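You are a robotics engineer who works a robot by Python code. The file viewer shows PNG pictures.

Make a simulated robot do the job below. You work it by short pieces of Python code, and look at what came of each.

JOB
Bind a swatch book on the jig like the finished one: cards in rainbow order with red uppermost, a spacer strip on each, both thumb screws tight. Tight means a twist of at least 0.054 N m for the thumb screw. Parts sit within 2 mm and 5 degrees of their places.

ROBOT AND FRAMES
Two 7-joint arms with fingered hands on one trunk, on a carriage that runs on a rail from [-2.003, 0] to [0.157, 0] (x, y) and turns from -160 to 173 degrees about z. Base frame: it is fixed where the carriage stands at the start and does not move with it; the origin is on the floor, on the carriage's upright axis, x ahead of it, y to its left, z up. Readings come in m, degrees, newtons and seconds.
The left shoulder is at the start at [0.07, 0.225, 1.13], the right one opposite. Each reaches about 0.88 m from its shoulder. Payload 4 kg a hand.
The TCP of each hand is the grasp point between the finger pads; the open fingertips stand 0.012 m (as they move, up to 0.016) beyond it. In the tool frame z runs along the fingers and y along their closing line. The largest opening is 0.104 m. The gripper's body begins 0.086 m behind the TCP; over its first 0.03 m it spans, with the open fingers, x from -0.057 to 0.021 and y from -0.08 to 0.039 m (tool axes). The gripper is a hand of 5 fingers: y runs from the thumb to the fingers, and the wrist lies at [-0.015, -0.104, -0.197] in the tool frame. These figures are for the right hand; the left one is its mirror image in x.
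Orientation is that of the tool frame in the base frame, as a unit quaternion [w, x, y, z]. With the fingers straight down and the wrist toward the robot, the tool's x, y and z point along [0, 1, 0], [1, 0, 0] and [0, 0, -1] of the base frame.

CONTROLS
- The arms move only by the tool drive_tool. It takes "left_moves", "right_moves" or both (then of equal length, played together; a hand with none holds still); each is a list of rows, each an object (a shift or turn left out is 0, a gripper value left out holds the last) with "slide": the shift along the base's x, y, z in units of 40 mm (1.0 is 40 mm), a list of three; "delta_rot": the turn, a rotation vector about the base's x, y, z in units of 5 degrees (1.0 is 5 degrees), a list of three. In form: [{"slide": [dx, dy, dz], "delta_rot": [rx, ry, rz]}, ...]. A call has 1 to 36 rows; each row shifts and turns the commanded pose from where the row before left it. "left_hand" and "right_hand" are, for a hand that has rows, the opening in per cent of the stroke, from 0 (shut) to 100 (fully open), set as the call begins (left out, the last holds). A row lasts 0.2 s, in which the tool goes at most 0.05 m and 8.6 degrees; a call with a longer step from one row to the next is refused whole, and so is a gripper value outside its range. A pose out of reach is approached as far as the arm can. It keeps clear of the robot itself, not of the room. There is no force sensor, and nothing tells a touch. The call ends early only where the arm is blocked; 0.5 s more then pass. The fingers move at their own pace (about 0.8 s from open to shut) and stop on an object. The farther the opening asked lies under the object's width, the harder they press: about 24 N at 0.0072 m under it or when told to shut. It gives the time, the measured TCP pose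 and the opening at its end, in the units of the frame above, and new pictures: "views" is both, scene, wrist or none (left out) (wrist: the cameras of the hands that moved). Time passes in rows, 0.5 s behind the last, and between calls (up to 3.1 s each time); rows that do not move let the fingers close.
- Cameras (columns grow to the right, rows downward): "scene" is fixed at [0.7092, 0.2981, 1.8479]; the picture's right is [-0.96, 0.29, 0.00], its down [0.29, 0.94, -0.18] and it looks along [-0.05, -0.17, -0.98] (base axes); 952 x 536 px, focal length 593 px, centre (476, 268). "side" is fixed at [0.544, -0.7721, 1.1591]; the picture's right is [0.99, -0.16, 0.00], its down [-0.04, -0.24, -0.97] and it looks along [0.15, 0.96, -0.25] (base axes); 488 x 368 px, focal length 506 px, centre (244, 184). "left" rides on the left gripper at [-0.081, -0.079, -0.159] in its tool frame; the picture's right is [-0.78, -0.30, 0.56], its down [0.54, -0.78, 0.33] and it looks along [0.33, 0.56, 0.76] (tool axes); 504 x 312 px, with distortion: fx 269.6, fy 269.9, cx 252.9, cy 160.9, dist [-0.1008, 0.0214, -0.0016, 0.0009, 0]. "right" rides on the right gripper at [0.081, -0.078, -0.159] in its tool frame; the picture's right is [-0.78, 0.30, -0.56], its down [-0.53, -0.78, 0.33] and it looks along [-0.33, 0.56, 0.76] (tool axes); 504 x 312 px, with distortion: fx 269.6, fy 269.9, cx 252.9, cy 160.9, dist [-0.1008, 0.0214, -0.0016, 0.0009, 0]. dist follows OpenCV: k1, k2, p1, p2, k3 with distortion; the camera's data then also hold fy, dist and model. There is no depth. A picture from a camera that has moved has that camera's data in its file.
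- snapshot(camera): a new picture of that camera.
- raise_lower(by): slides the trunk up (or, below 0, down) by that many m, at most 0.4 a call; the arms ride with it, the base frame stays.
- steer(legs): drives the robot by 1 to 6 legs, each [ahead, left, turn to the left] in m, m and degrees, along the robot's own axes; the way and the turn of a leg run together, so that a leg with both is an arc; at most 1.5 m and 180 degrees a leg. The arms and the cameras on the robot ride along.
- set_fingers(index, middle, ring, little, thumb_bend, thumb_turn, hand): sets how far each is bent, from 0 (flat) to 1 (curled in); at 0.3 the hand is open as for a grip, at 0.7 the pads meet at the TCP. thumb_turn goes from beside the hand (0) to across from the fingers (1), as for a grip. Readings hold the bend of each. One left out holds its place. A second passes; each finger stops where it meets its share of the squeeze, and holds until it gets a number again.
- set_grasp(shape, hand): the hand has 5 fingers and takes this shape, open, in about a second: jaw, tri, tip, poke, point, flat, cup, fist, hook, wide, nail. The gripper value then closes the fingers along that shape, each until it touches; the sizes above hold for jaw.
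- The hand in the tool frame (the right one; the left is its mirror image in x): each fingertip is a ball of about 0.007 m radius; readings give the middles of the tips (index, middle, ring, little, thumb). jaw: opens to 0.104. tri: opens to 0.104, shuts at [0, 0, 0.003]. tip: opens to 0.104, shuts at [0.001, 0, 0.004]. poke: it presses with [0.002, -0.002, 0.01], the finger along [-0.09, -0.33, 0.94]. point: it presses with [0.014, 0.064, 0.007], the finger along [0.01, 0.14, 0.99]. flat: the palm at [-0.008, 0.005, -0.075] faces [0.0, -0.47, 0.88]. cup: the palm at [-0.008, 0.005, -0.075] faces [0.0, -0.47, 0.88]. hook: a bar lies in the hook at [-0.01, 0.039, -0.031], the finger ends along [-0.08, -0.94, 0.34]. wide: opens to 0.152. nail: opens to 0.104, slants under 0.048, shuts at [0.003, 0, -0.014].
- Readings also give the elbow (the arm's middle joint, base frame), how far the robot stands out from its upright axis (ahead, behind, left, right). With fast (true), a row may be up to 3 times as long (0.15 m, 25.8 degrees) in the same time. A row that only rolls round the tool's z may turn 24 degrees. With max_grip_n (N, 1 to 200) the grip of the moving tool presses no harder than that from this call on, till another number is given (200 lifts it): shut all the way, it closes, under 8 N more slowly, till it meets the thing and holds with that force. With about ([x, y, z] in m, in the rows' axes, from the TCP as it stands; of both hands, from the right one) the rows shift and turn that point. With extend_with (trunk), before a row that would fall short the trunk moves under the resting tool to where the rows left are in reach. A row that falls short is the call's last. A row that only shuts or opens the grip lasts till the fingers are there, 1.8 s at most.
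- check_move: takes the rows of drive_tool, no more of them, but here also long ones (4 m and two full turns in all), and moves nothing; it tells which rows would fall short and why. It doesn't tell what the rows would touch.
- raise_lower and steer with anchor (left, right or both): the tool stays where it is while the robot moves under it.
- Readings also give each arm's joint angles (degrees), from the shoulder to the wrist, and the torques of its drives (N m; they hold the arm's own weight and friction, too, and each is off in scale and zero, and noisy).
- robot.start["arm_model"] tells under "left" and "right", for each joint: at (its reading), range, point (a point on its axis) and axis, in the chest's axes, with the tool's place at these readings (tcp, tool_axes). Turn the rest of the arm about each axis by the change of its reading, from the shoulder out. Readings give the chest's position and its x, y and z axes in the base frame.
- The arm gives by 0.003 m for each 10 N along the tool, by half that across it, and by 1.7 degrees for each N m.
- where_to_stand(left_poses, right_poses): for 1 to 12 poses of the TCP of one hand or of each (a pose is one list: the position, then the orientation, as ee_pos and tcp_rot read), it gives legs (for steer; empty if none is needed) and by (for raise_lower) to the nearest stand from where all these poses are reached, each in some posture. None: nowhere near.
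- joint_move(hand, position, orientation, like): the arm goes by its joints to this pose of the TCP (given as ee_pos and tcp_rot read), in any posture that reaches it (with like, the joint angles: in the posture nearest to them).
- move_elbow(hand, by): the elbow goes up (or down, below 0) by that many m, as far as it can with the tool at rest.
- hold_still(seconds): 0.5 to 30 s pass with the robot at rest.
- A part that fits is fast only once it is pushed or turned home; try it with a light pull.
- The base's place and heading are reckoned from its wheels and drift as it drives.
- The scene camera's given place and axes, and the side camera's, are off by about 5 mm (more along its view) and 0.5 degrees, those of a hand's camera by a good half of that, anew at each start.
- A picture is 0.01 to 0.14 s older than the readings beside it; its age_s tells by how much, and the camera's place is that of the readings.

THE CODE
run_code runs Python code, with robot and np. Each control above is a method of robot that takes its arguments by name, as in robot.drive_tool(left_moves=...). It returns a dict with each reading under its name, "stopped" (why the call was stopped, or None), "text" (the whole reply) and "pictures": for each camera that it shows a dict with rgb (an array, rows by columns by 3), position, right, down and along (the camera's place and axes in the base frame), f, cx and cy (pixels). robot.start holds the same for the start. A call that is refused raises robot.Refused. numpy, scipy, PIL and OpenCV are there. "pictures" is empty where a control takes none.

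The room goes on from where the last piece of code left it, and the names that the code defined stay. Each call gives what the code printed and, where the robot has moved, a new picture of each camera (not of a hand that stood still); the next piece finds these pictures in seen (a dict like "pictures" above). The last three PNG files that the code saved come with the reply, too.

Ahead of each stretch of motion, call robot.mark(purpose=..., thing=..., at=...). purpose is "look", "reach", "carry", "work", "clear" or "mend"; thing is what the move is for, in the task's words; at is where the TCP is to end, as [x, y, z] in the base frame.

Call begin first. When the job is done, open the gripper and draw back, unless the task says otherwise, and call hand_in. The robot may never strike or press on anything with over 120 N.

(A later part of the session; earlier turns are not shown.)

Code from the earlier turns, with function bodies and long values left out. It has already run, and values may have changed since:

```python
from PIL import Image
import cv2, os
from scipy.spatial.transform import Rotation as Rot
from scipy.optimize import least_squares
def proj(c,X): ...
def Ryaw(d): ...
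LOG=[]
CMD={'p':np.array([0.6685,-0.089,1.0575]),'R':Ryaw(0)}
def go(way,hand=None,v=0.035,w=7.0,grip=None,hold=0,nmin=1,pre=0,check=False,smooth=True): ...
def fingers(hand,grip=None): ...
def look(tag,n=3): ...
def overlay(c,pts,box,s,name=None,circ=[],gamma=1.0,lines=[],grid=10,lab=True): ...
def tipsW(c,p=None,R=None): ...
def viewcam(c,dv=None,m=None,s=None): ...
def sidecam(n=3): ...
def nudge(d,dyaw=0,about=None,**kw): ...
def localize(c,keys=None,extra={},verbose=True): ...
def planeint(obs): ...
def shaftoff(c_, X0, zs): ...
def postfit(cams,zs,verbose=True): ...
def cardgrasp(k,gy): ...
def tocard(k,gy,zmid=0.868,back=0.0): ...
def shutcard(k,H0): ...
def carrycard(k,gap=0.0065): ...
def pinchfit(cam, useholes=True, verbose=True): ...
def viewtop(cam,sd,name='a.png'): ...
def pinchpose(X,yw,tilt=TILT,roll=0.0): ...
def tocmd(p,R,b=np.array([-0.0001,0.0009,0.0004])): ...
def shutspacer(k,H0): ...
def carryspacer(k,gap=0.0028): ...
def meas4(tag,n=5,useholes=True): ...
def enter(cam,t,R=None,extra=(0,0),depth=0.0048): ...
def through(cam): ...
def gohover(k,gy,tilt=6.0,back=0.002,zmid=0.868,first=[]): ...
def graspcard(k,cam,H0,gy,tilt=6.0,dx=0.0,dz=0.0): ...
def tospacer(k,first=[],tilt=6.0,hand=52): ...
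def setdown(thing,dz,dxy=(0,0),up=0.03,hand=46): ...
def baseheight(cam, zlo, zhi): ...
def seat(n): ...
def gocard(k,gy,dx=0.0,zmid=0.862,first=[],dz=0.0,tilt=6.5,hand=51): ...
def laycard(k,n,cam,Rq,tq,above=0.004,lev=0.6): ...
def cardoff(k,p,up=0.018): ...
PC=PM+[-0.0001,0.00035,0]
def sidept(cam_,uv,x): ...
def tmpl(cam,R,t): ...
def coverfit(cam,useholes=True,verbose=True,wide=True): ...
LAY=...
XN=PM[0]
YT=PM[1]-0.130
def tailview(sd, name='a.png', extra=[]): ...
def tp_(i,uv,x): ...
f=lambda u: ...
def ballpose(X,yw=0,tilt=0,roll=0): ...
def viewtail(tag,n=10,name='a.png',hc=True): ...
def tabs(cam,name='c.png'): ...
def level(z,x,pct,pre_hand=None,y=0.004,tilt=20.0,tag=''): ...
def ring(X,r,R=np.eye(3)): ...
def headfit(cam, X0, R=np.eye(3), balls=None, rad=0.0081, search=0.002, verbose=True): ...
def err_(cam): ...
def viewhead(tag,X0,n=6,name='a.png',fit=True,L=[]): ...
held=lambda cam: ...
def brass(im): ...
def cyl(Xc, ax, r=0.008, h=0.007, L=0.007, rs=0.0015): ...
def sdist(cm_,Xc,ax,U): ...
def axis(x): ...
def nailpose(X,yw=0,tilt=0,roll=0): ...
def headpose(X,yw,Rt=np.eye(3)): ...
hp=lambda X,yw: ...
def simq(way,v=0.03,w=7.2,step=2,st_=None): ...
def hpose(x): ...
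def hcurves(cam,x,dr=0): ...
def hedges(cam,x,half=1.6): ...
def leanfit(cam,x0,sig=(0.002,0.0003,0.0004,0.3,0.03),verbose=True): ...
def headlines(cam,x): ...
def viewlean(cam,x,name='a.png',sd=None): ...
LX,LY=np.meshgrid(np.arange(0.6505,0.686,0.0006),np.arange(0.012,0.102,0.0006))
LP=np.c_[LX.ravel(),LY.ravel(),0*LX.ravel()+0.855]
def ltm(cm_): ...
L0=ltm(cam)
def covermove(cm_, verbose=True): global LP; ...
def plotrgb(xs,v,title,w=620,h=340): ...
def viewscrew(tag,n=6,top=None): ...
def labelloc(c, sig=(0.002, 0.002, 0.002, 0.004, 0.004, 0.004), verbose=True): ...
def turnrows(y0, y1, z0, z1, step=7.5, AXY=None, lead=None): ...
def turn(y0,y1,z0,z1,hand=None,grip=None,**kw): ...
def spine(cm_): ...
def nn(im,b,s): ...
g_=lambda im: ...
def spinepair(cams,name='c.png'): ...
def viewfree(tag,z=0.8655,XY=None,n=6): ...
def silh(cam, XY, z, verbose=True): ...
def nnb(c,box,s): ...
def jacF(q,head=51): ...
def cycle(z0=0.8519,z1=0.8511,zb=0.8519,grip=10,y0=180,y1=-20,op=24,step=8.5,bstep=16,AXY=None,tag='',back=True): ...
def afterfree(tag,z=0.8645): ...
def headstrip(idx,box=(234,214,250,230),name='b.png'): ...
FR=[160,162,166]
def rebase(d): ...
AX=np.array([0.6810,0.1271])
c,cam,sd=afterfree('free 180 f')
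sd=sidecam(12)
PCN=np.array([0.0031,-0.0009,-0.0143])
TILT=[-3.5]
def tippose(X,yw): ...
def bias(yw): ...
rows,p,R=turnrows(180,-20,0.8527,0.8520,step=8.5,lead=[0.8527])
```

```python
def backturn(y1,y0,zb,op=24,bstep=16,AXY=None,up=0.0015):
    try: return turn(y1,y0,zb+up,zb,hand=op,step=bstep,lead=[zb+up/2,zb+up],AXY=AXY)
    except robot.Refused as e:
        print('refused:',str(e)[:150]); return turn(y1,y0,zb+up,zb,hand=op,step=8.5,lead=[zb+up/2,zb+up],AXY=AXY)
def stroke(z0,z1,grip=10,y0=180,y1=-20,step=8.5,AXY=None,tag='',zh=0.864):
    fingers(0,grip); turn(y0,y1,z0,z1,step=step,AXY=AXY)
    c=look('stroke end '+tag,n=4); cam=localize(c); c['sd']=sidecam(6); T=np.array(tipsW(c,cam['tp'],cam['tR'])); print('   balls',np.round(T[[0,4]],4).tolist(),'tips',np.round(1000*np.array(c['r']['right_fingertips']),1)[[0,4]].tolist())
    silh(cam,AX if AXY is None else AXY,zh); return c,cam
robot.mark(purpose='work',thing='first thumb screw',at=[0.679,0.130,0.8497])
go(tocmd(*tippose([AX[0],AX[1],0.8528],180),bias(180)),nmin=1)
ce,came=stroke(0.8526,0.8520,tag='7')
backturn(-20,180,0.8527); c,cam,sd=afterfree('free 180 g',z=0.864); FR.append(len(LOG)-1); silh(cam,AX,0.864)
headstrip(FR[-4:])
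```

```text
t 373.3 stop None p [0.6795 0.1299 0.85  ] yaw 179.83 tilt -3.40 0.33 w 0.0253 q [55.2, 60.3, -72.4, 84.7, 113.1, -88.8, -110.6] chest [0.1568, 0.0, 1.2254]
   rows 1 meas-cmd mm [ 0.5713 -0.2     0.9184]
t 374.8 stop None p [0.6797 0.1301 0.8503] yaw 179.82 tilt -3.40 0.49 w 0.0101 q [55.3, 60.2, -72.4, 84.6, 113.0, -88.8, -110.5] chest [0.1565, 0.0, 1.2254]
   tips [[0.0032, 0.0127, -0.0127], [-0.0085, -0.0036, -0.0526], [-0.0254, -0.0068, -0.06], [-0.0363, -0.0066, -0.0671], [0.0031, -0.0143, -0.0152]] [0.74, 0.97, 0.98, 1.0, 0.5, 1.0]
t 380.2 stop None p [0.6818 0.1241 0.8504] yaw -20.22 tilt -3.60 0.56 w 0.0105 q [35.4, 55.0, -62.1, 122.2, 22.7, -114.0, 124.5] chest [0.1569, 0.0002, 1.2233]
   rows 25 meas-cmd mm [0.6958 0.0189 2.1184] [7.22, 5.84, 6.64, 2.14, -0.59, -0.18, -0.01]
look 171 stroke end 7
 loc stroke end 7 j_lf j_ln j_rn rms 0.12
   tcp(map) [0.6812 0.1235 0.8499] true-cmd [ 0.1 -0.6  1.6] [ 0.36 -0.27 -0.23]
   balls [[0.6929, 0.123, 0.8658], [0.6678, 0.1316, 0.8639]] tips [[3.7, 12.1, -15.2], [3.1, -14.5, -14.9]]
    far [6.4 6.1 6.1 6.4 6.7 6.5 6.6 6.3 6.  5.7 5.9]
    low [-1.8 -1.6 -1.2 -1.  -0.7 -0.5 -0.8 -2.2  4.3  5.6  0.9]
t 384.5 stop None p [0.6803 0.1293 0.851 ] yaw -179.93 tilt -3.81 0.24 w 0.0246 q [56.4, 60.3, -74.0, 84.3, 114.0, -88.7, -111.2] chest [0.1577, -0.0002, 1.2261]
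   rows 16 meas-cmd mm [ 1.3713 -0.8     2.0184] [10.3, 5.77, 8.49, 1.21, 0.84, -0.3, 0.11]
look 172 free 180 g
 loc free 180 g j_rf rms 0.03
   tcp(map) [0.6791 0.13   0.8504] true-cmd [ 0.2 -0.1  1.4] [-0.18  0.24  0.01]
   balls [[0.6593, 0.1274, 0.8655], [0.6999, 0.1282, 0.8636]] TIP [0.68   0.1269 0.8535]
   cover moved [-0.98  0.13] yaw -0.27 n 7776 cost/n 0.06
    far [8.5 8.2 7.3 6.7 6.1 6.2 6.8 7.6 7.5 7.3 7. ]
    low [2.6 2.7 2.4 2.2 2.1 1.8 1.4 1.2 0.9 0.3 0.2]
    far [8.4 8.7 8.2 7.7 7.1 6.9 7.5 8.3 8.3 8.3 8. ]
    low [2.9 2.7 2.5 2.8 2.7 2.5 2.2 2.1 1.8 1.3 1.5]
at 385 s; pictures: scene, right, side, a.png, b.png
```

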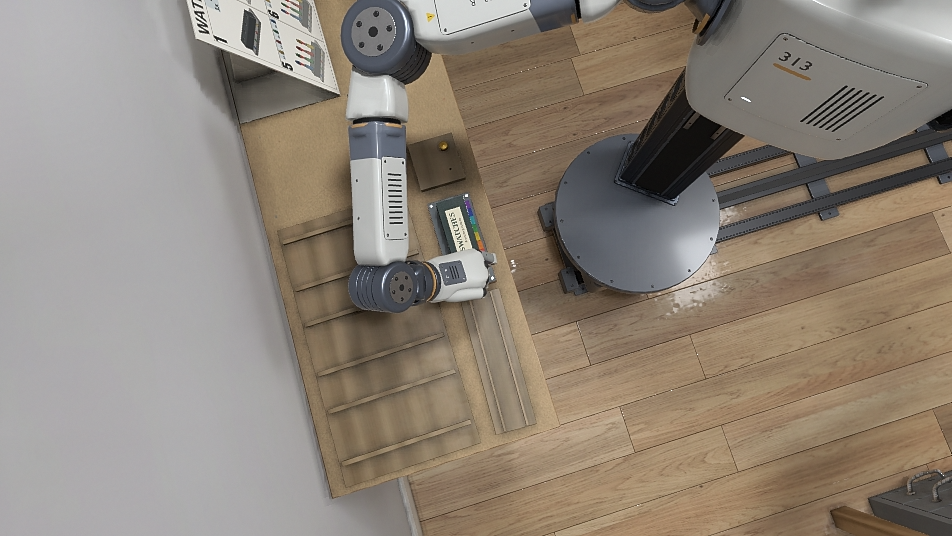

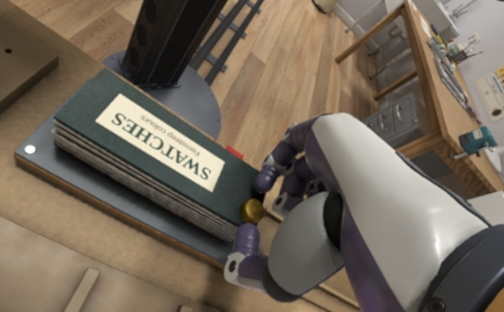

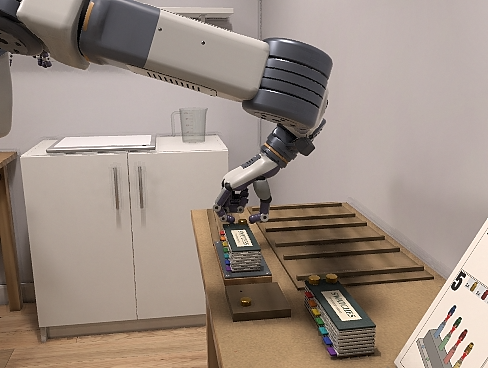

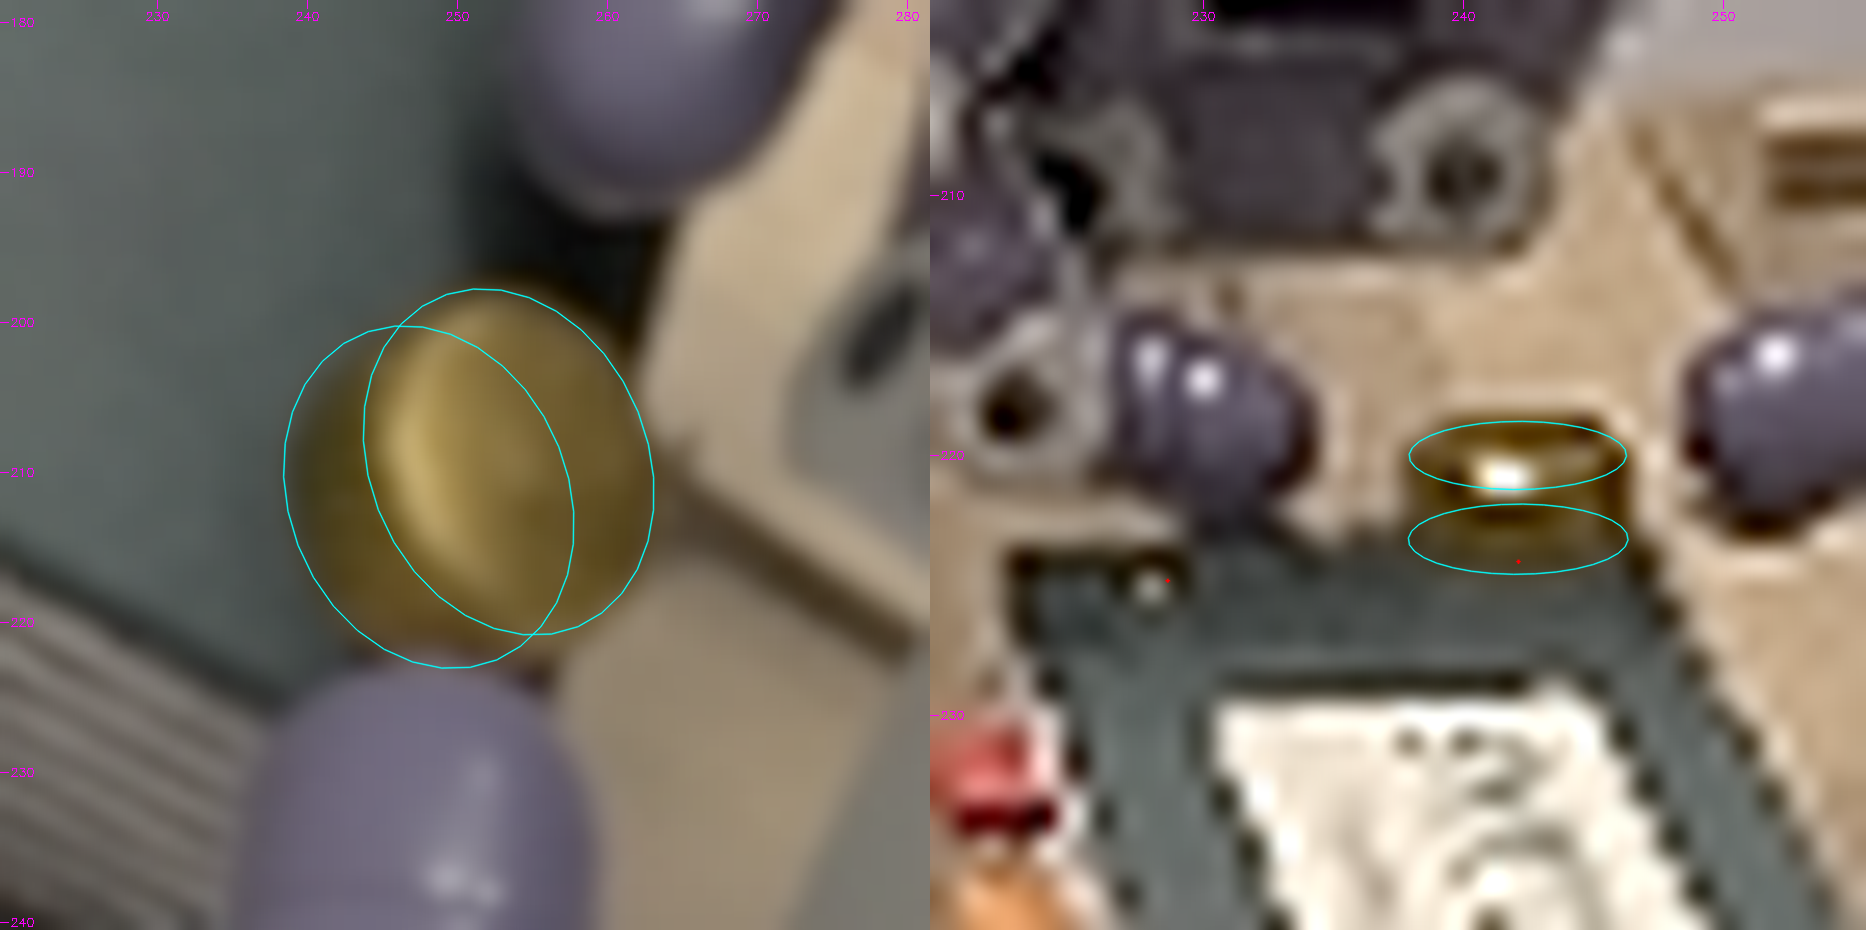

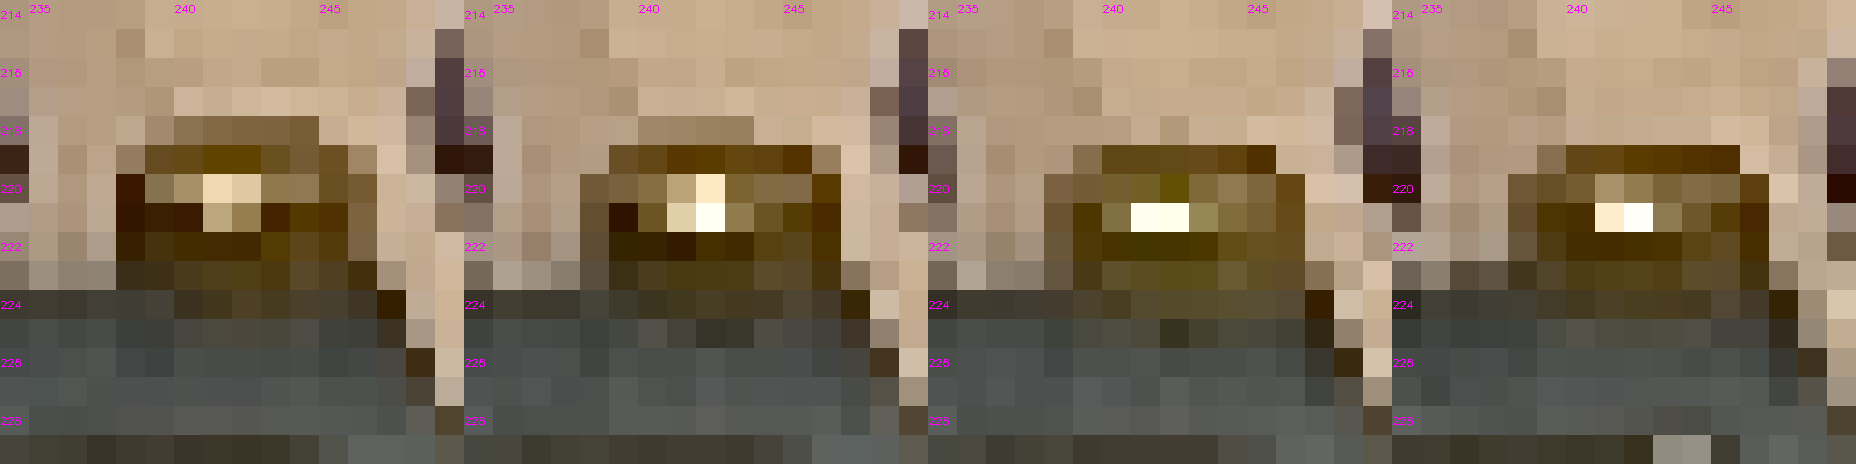

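```python
def pinchc(cam): return cam['tp']+cam['tR']@PCN
print('pinch centre',np.round(pinchc(cam),4))
rebase([0,-0.0002,0.0006]); TILT[0]=-2.0
robot.mark(purpose='work',thing='first thumb screw',at=[0.6795,0.130,0.850])
go(tocmd(*tippose([AX[0]-0.0002,AX[1]+0.0002,0.8530],180),bias(180)),nmin=1)
ce,came=stroke(0.8527,0.8521,y1=-18,tag='8')
backturn(-18,180,0.8530); c,cam,sd=afterfree('free 180 h',z=0.864); FR.append(len(LOG)-1); silh(cam,AX,0.864); print('pinch centre',np.round(pinchc(cam),4))
headstrip(FR[-4:])
def gripstrip(idx,name='c.png'):
    Image.fromarray(np.hstack([overlay(LOG[i],{},(226,176,280,250),max(1,1880//(54*len(idx))),None,gamma=0.6) for i in idx])).save(name)
gripstrip([165,169,171,173])
```

```text
pinch centre [0.6809 0.127  0.8646]
t 385.2 stop None p [0.6802 0.1297 0.8507] yaw 179.83 tilt -2.19 0.25 w 0.0246 q [56.5, 60.7, -74.1, 85.7, 112.7, -87.7, -110.1] chest [0.1577, -0.0002, 1.2261]
   rows 1 meas-cmd mm [ 1.0985 -0.6     1.4599]
t 386.3 stop None p [0.6805 0.1297 0.8507] yaw 179.83 tilt -2.19 0.25 w 0.0119 q [56.6, 60.8, -74.1, 85.7, 112.7, -87.7, -110.1] chest [0.1579, -0.0001, 1.2261]
   tips [[0.0028, 0.0122, -0.0145], [-0.0088, -0.0041, -0.0503], [-0.0239, -0.0071, -0.0576], [-0.0368, -0.0076, -0.0637], [0.0035, -0.0149, -0.015]] [0.74, 0.95, 0.97, 0.97, 0.5, 1.0]
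t 391.9 stop None p [0.6827 0.1229 0.85  ] yaw -18.41 tilt -2.44 0.64 w 0.0 q [38.0, 57.2, -65.2, 122.5, 25.0, -110.5, 124.8] chest [0.158, -0.0003, 1.2258]
   rows 25 meas-cmd mm [ 1.8261 -1.3123  1.6599] [8.4, 4.23, 7.28, 3.26, -0.6, -0.1, 0.05]
look 173 stroke end 8
 loc stroke end 8 j_lf j_ln j_rn rms 0.21
   tcp(map) [0.6825 0.1234 0.8502] true-cmd [ 1.6 -0.8  1.9] [ 0.34 -0.4  -0.36]
   balls [[0.6853, 0.1302, 0.8654], [0.6766, 0.1276, 0.8666]] tips [[7.4, 1.1, -15.1], [2.3, -6.3, -16.6]]
    far [   5.7    5.3    8.9    7.3   12.9   12.7   13.1 -855.     4.2    7.     8.9]
    low [-855.  -855.  -855.  -855.  -855.  -855.     5.7    3.1    1.9    0.8   -1.5]
t 397.2 stop None p [0.6802 0.1286 0.8527] yaw 179.84 tilt -2.35 0.08 w 0.0256 q [57.5, 61.3, -75.0, 86.0, 113.5, -87.5, -110.2] chest [0.1555, 0.0004, 1.2235]
   rows 16 meas-cmd mm [ 0.8985 -1.5     3.4599] [10.88, 4.09, 7.8, 0.41, 0.7, -0.31, 0.12]
look 174 free 180 h
 loc free 180 h j_rf rms 0.02
   tcp(map) [0.6796 0.13   0.8512] true-cmd [ 0.3 -0.1  1.9] [-0.05  0.26 -0.16]
   balls [[0.6591, 0.1287, 0.8659], [0.7009, 0.1286, 0.8658]] TIP [0.6804 0.1269 0.8543]
   cover moved [-0.72 -1.88] yaw -0.11 n 7776 cost/n 0.07
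    far [9.7 9.6 8.7 7.7 6.9 6.8 7.2 8.6 7.5 7.2 7.1]
    low [3.6 3.7 3.1 3.1 2.6 2.3 1.8 1.6 1.2 0.7 0.1]
    far [8.3 9.9 7.8 7.5 6.8 6.2 6.1 6.9 7.8 8.3 8. ]
    low [4.2 1.8 1.1 1.2 1.1 1.1 1.2 1.2 1.  1.  0.9]
pinch centre [0.681  0.1269 0.8654]
at 397 s; pictures: scene, side, a.png, b.png, c.png
```

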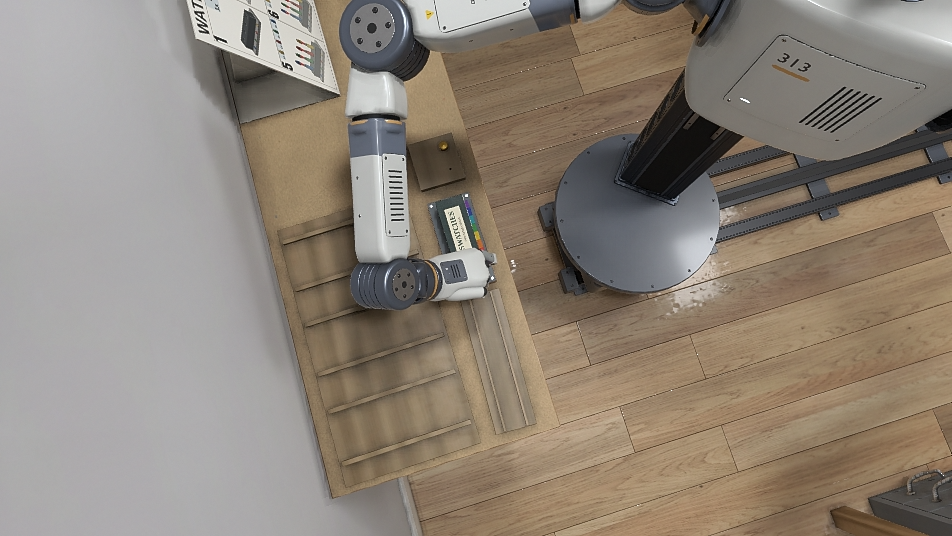

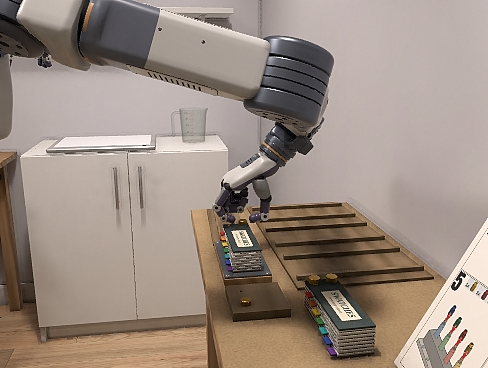

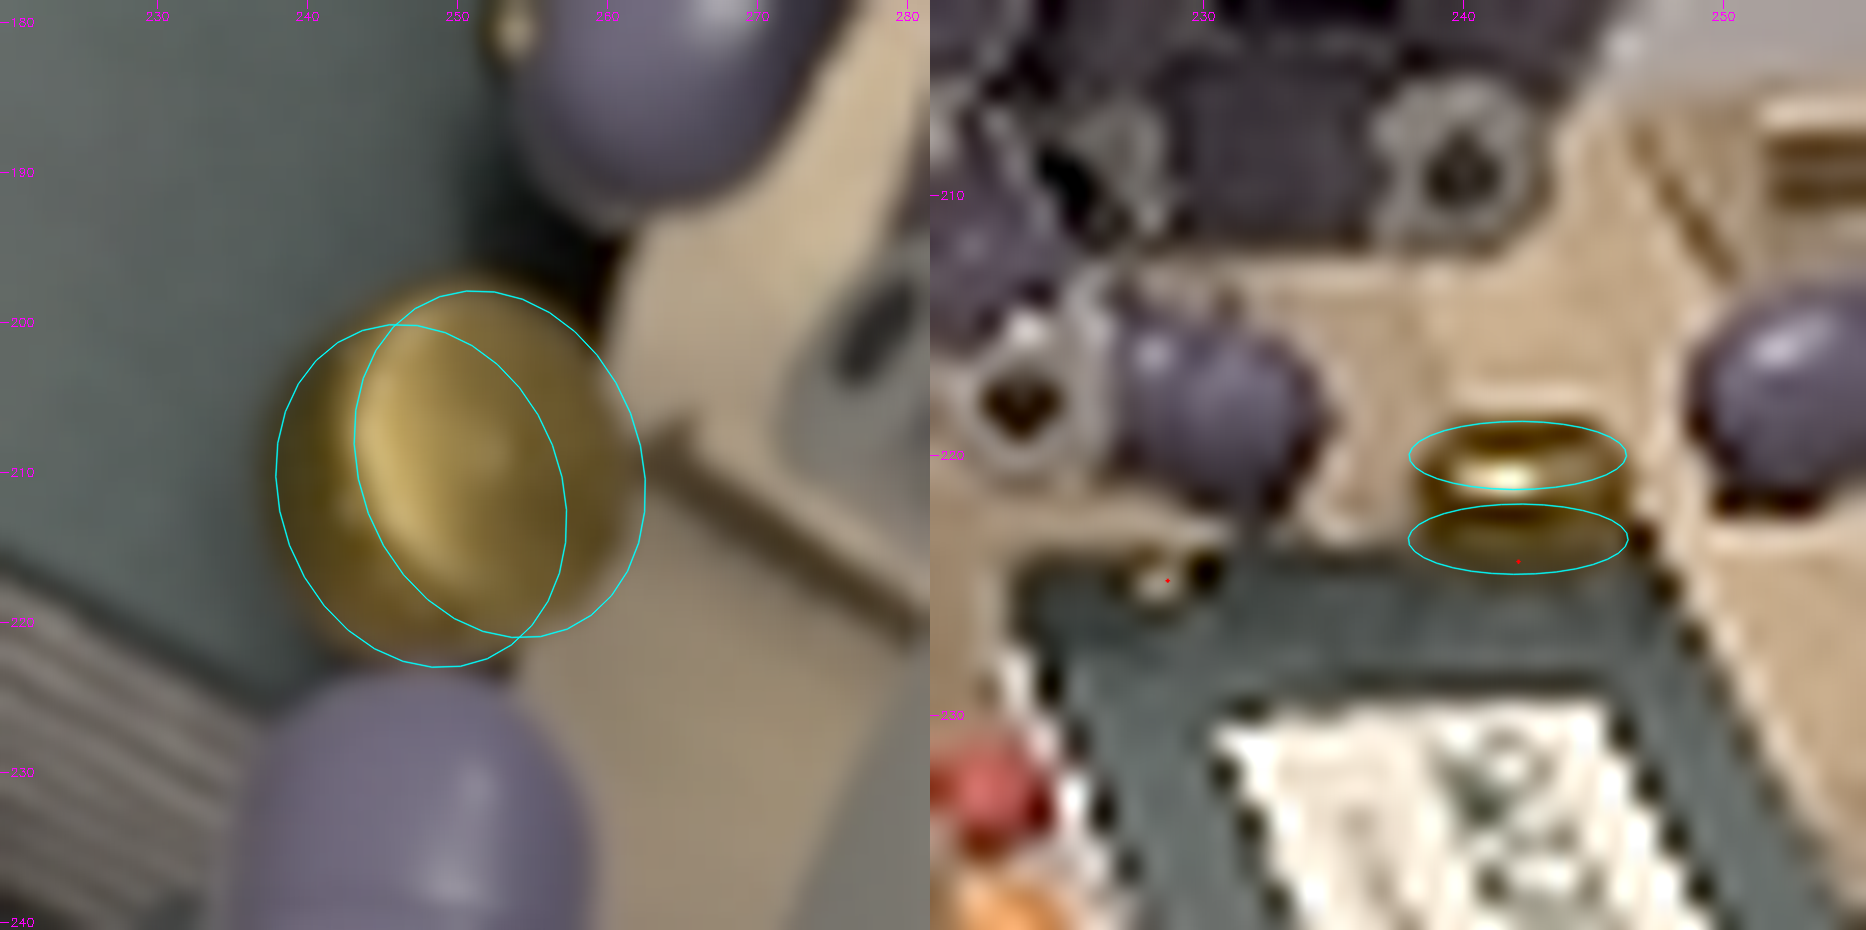

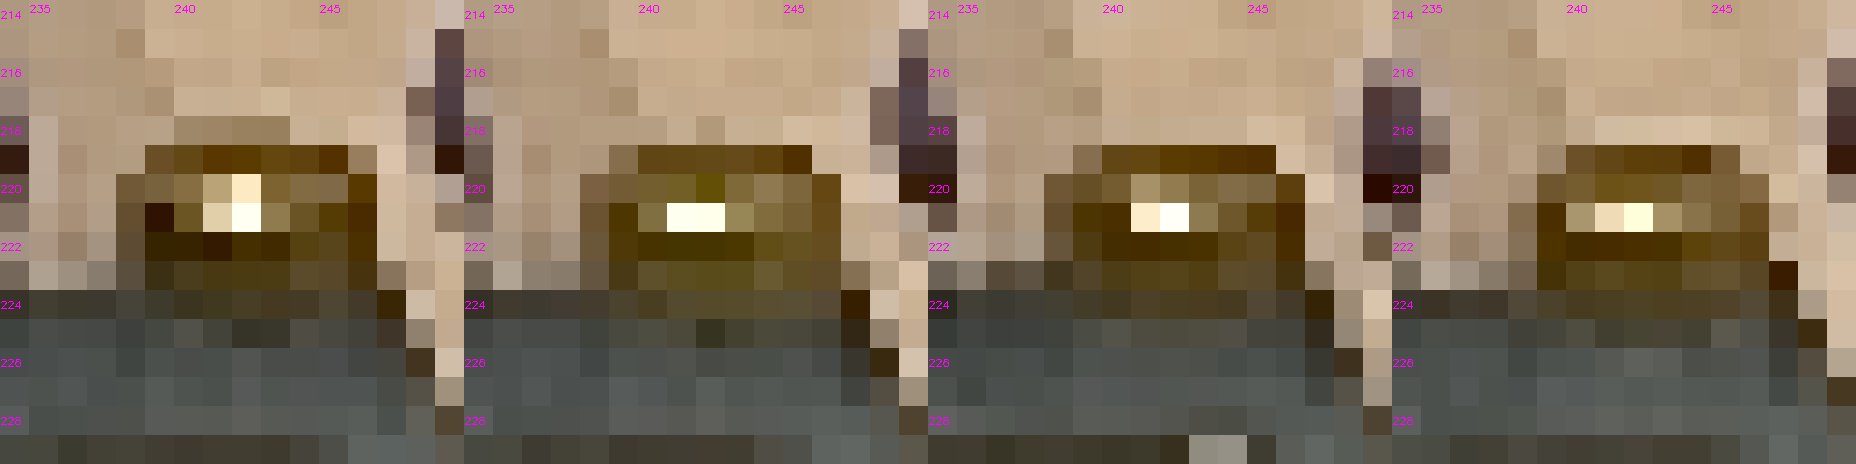

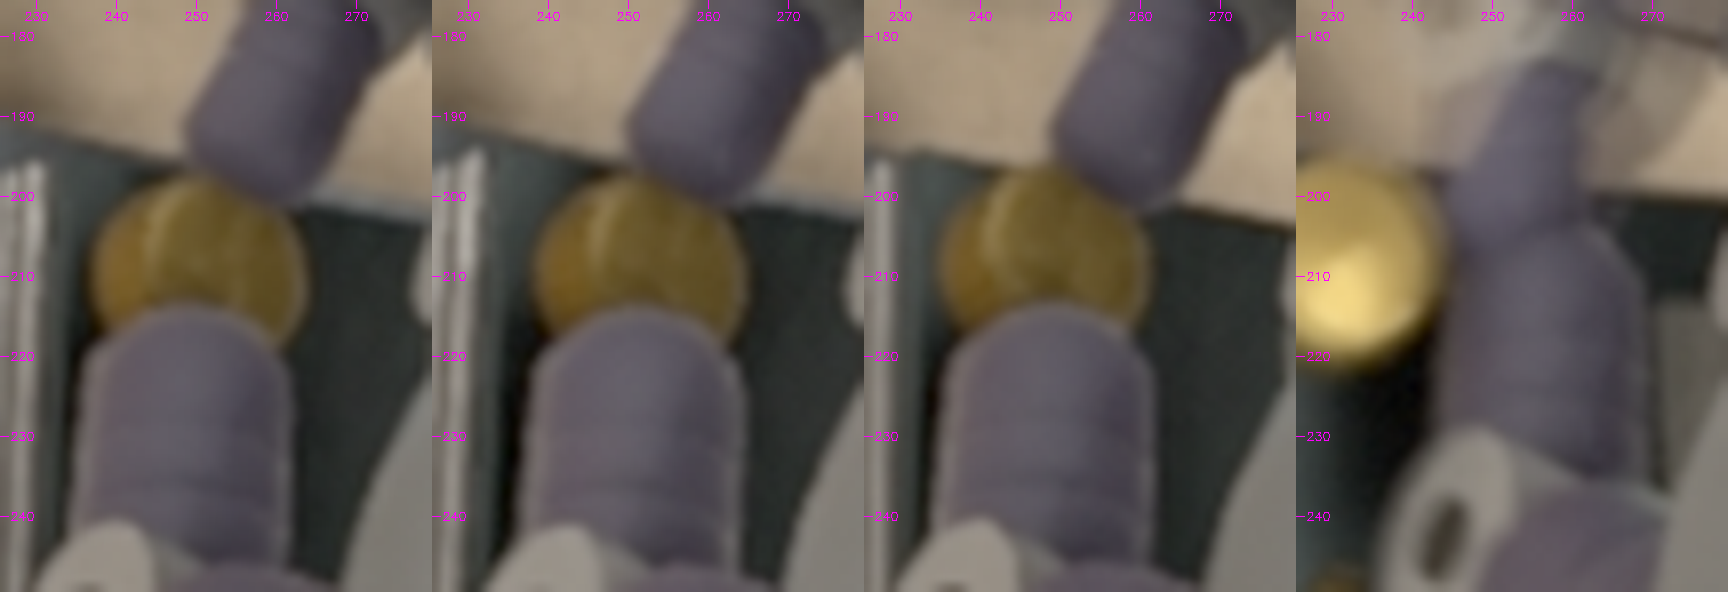

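```python
g=lambda im,s:cv2.resize(np.clip(255*(np.clip(im,0,255)/255.)**0.65,0,255).astype(np.uint8),None,fx=s,fy=s,interpolation=cv2.INTER_CUBIC)
Image.fromarray(np.hstack([g(LOG[171]['rgb'][150:312,170:320],6),g(LOG[173]['rgb'][150:312,170:320],6)])).save('a.png')
sd=sidecam(12)
Image.fromarray(np.hstack([overlay(s_,{},(206,204,276,284),9,None,gamma=0.7) for s_ in (LOG[172]['sd'],LOG[173]['sd'],sd)])).save('b.png')
Image.fromarray(np.hstack([g(LOG[172]['rgb'][60:290,10:280],3.5),g(LOG[174]['rgb'][60:290,10:280],3.5)])).save('c.png')
print(LOG[173]['age_s'] if 'age_s' in LOG[173] else LOG[173].keys())
```

```text
0.049
at 397 s; pictures: a.png, b.png, c.png
```

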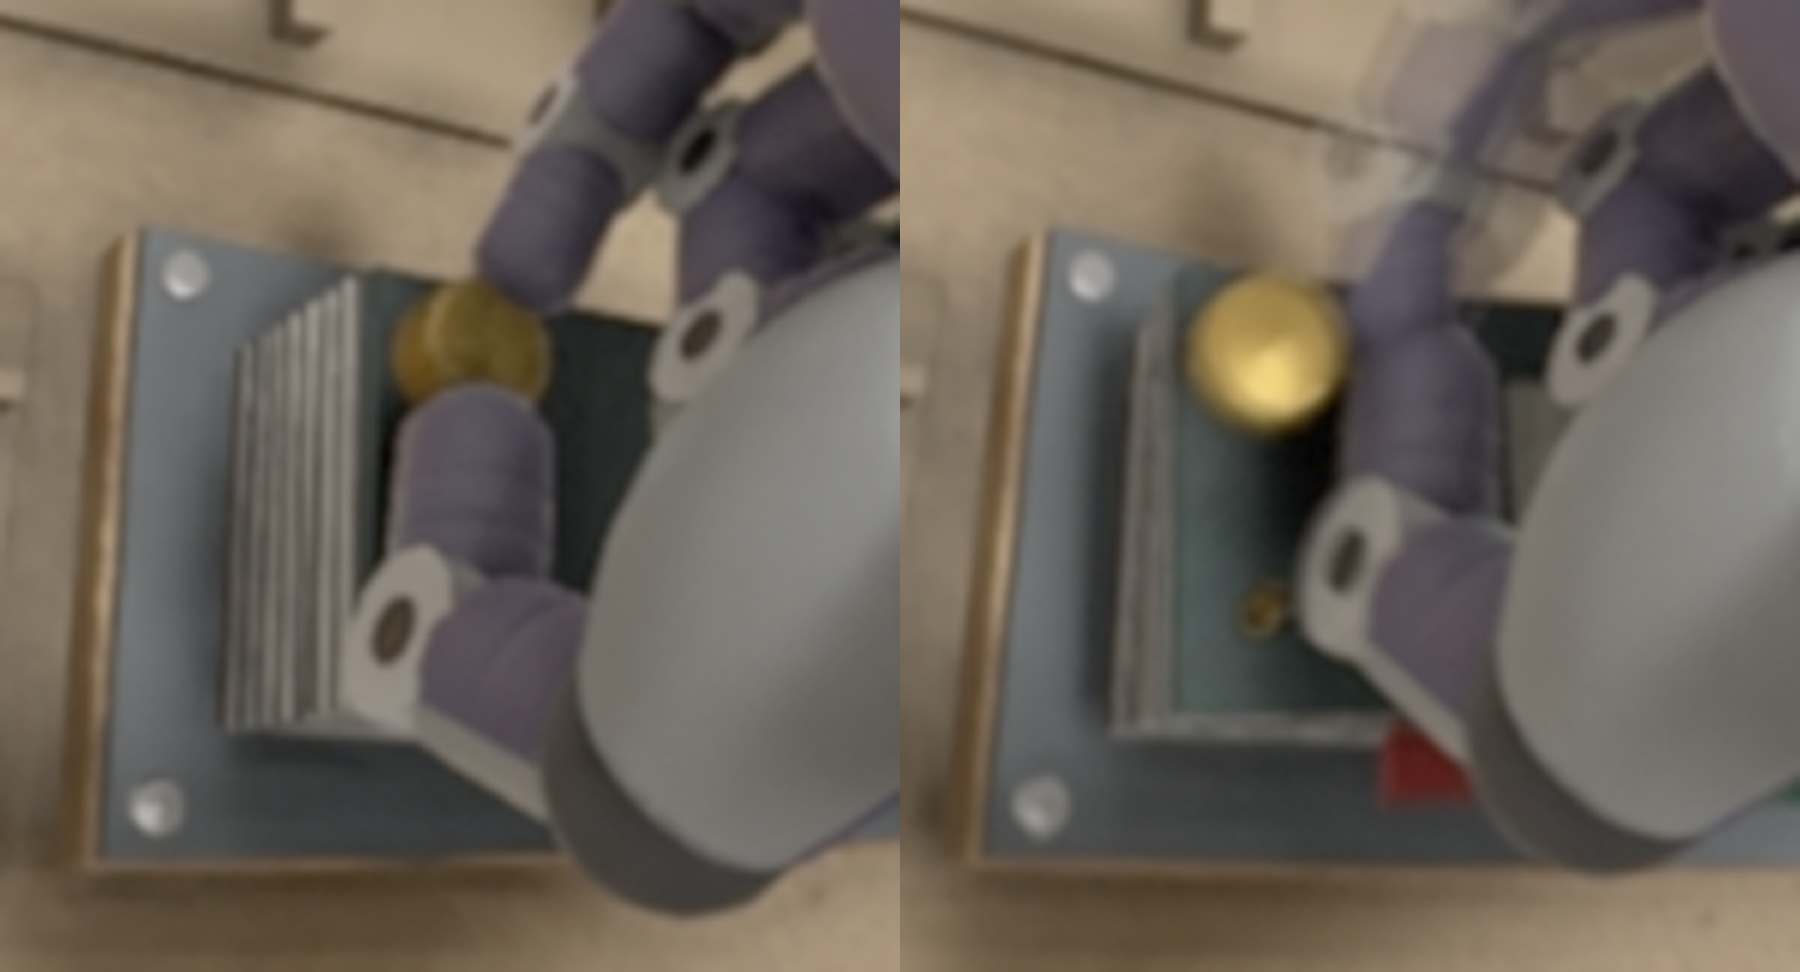

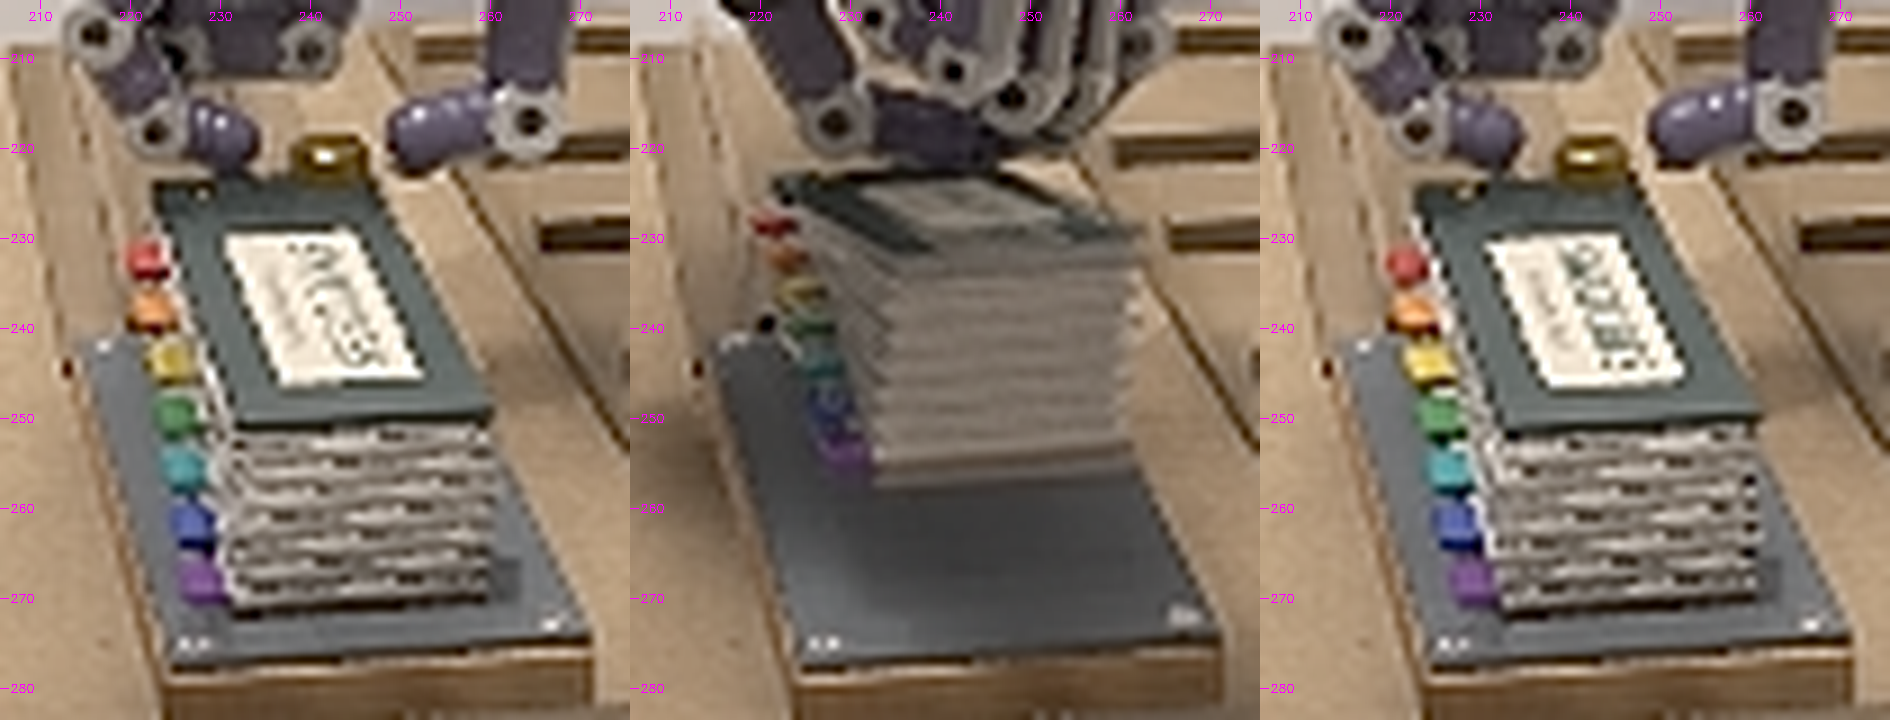

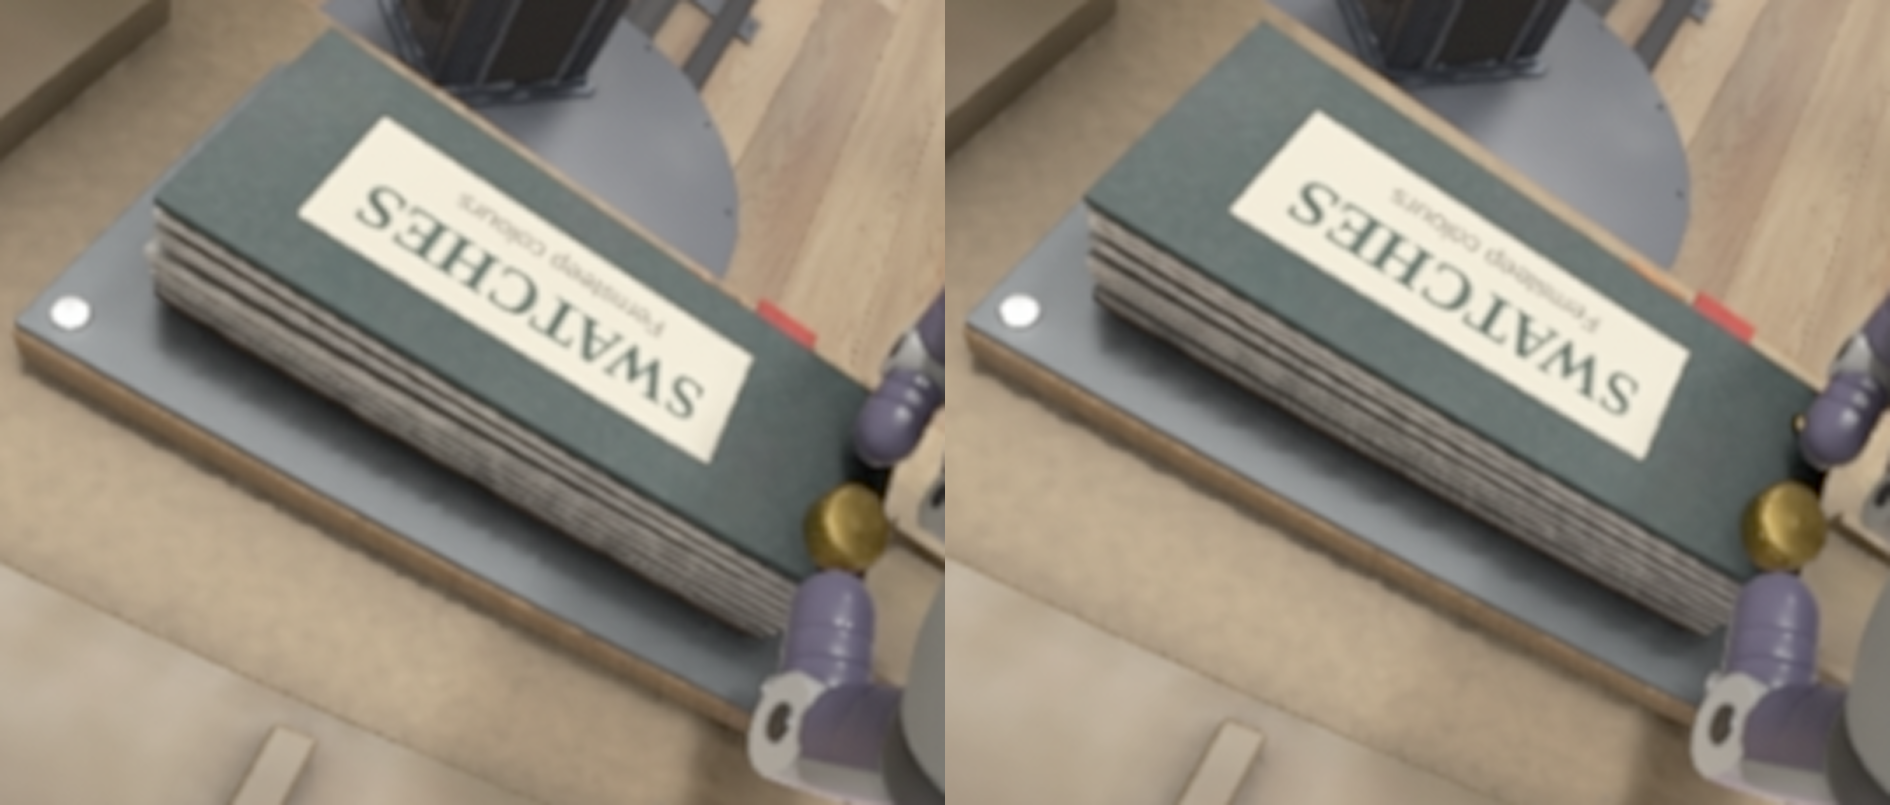

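```python
Image.fromarray(np.hstack([nnb(s_,(218,216,252,240),18) for s_ in (LOG[168]['sd'],LOG[172]['sd'],sd)])).save('a.png')
tailview(sd,'b.png'); tabs(sd,None)
Image.fromarray(np.hstack([overlay(s_,{},(206,214,276,284),6,None,gamma=0.7) for s_ in (LOG[165]['sd'],LOG[167]['sd'],LOG[169]['sd'],LOG[171]['sd'])])).save('c.png')
def cover6(cm_):
    base=LP.copy()
    uv=proj(cm_,base).reshape(LX.shape+(2,))[3:-3,3:-3].reshape(-1,2); ok=(uv[:,0]>6)&(uv[:,1]>6)&(uv[:,1]<305)&(uv[:,0]<232)
    def f_(x):
        global LP
        LP=(base-PC)@Rot.from_rotvec(x[3:]).as_matrix().T+PC+x[:3]; v=ltm(cm_); LP=base; return ((v-L0)/0.03)[ok]
    s=least_squares(f_,np.zeros(6),loss='cauchy',x_scale=1e-3); print('   cover',np.round(1000*s.x[:3],2),np.round(np.degrees(s.x[3:]),2),'cost %.3f'%(s.cost/ok.sum())); return s.x
for i in (157,160,162,166,168,170,172,174): print(i,end=''); cover6(viewcam(LOG[i]))
```

```text
tabs outer/inner {'violet': '1.3/0.0', 'blue': '0.3/-1.1', 'cyan': '0.3/-0.6', 'green': '0.4/-0.1', 'yellow': '-0.6/-0.2', 'orange': '-0.6/2.4', 'red': '-0.7/1.5'}
157   cover [-0.96 -0.72  0.33] [ 0.15 -0.18 -0.1 ] cost 0.056
160   cover [-1.   -0.85  0.93] [ 0.16 -0.11 -0.21] cost 0.043
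162   cover [-0.79 -0.89  0.25] [-0.06 -0.15 -0.44] cost 0.052
166   cover [-1.21 -1.07  0.05] [ 0.03 -0.13 -0.4 ] cost 0.058
168   cover [-0.99 -1.82 -0.02] [ 0.06 -0.03 -0.76] cost 0.055
170   cover [-0.55 -1.35  0.32] [-0.03 -0.05 -0.92] cost 0.044
172   cover [-0.79  0.12  0.29] [ 0.13  0.05 -0.35] cost 0.055
174   cover [-0.55 -1.87  0.26] [-0.08 -0.17 -0.08] cost 0.056
at 397 s; pictures: a.png, b.png, c.png
```

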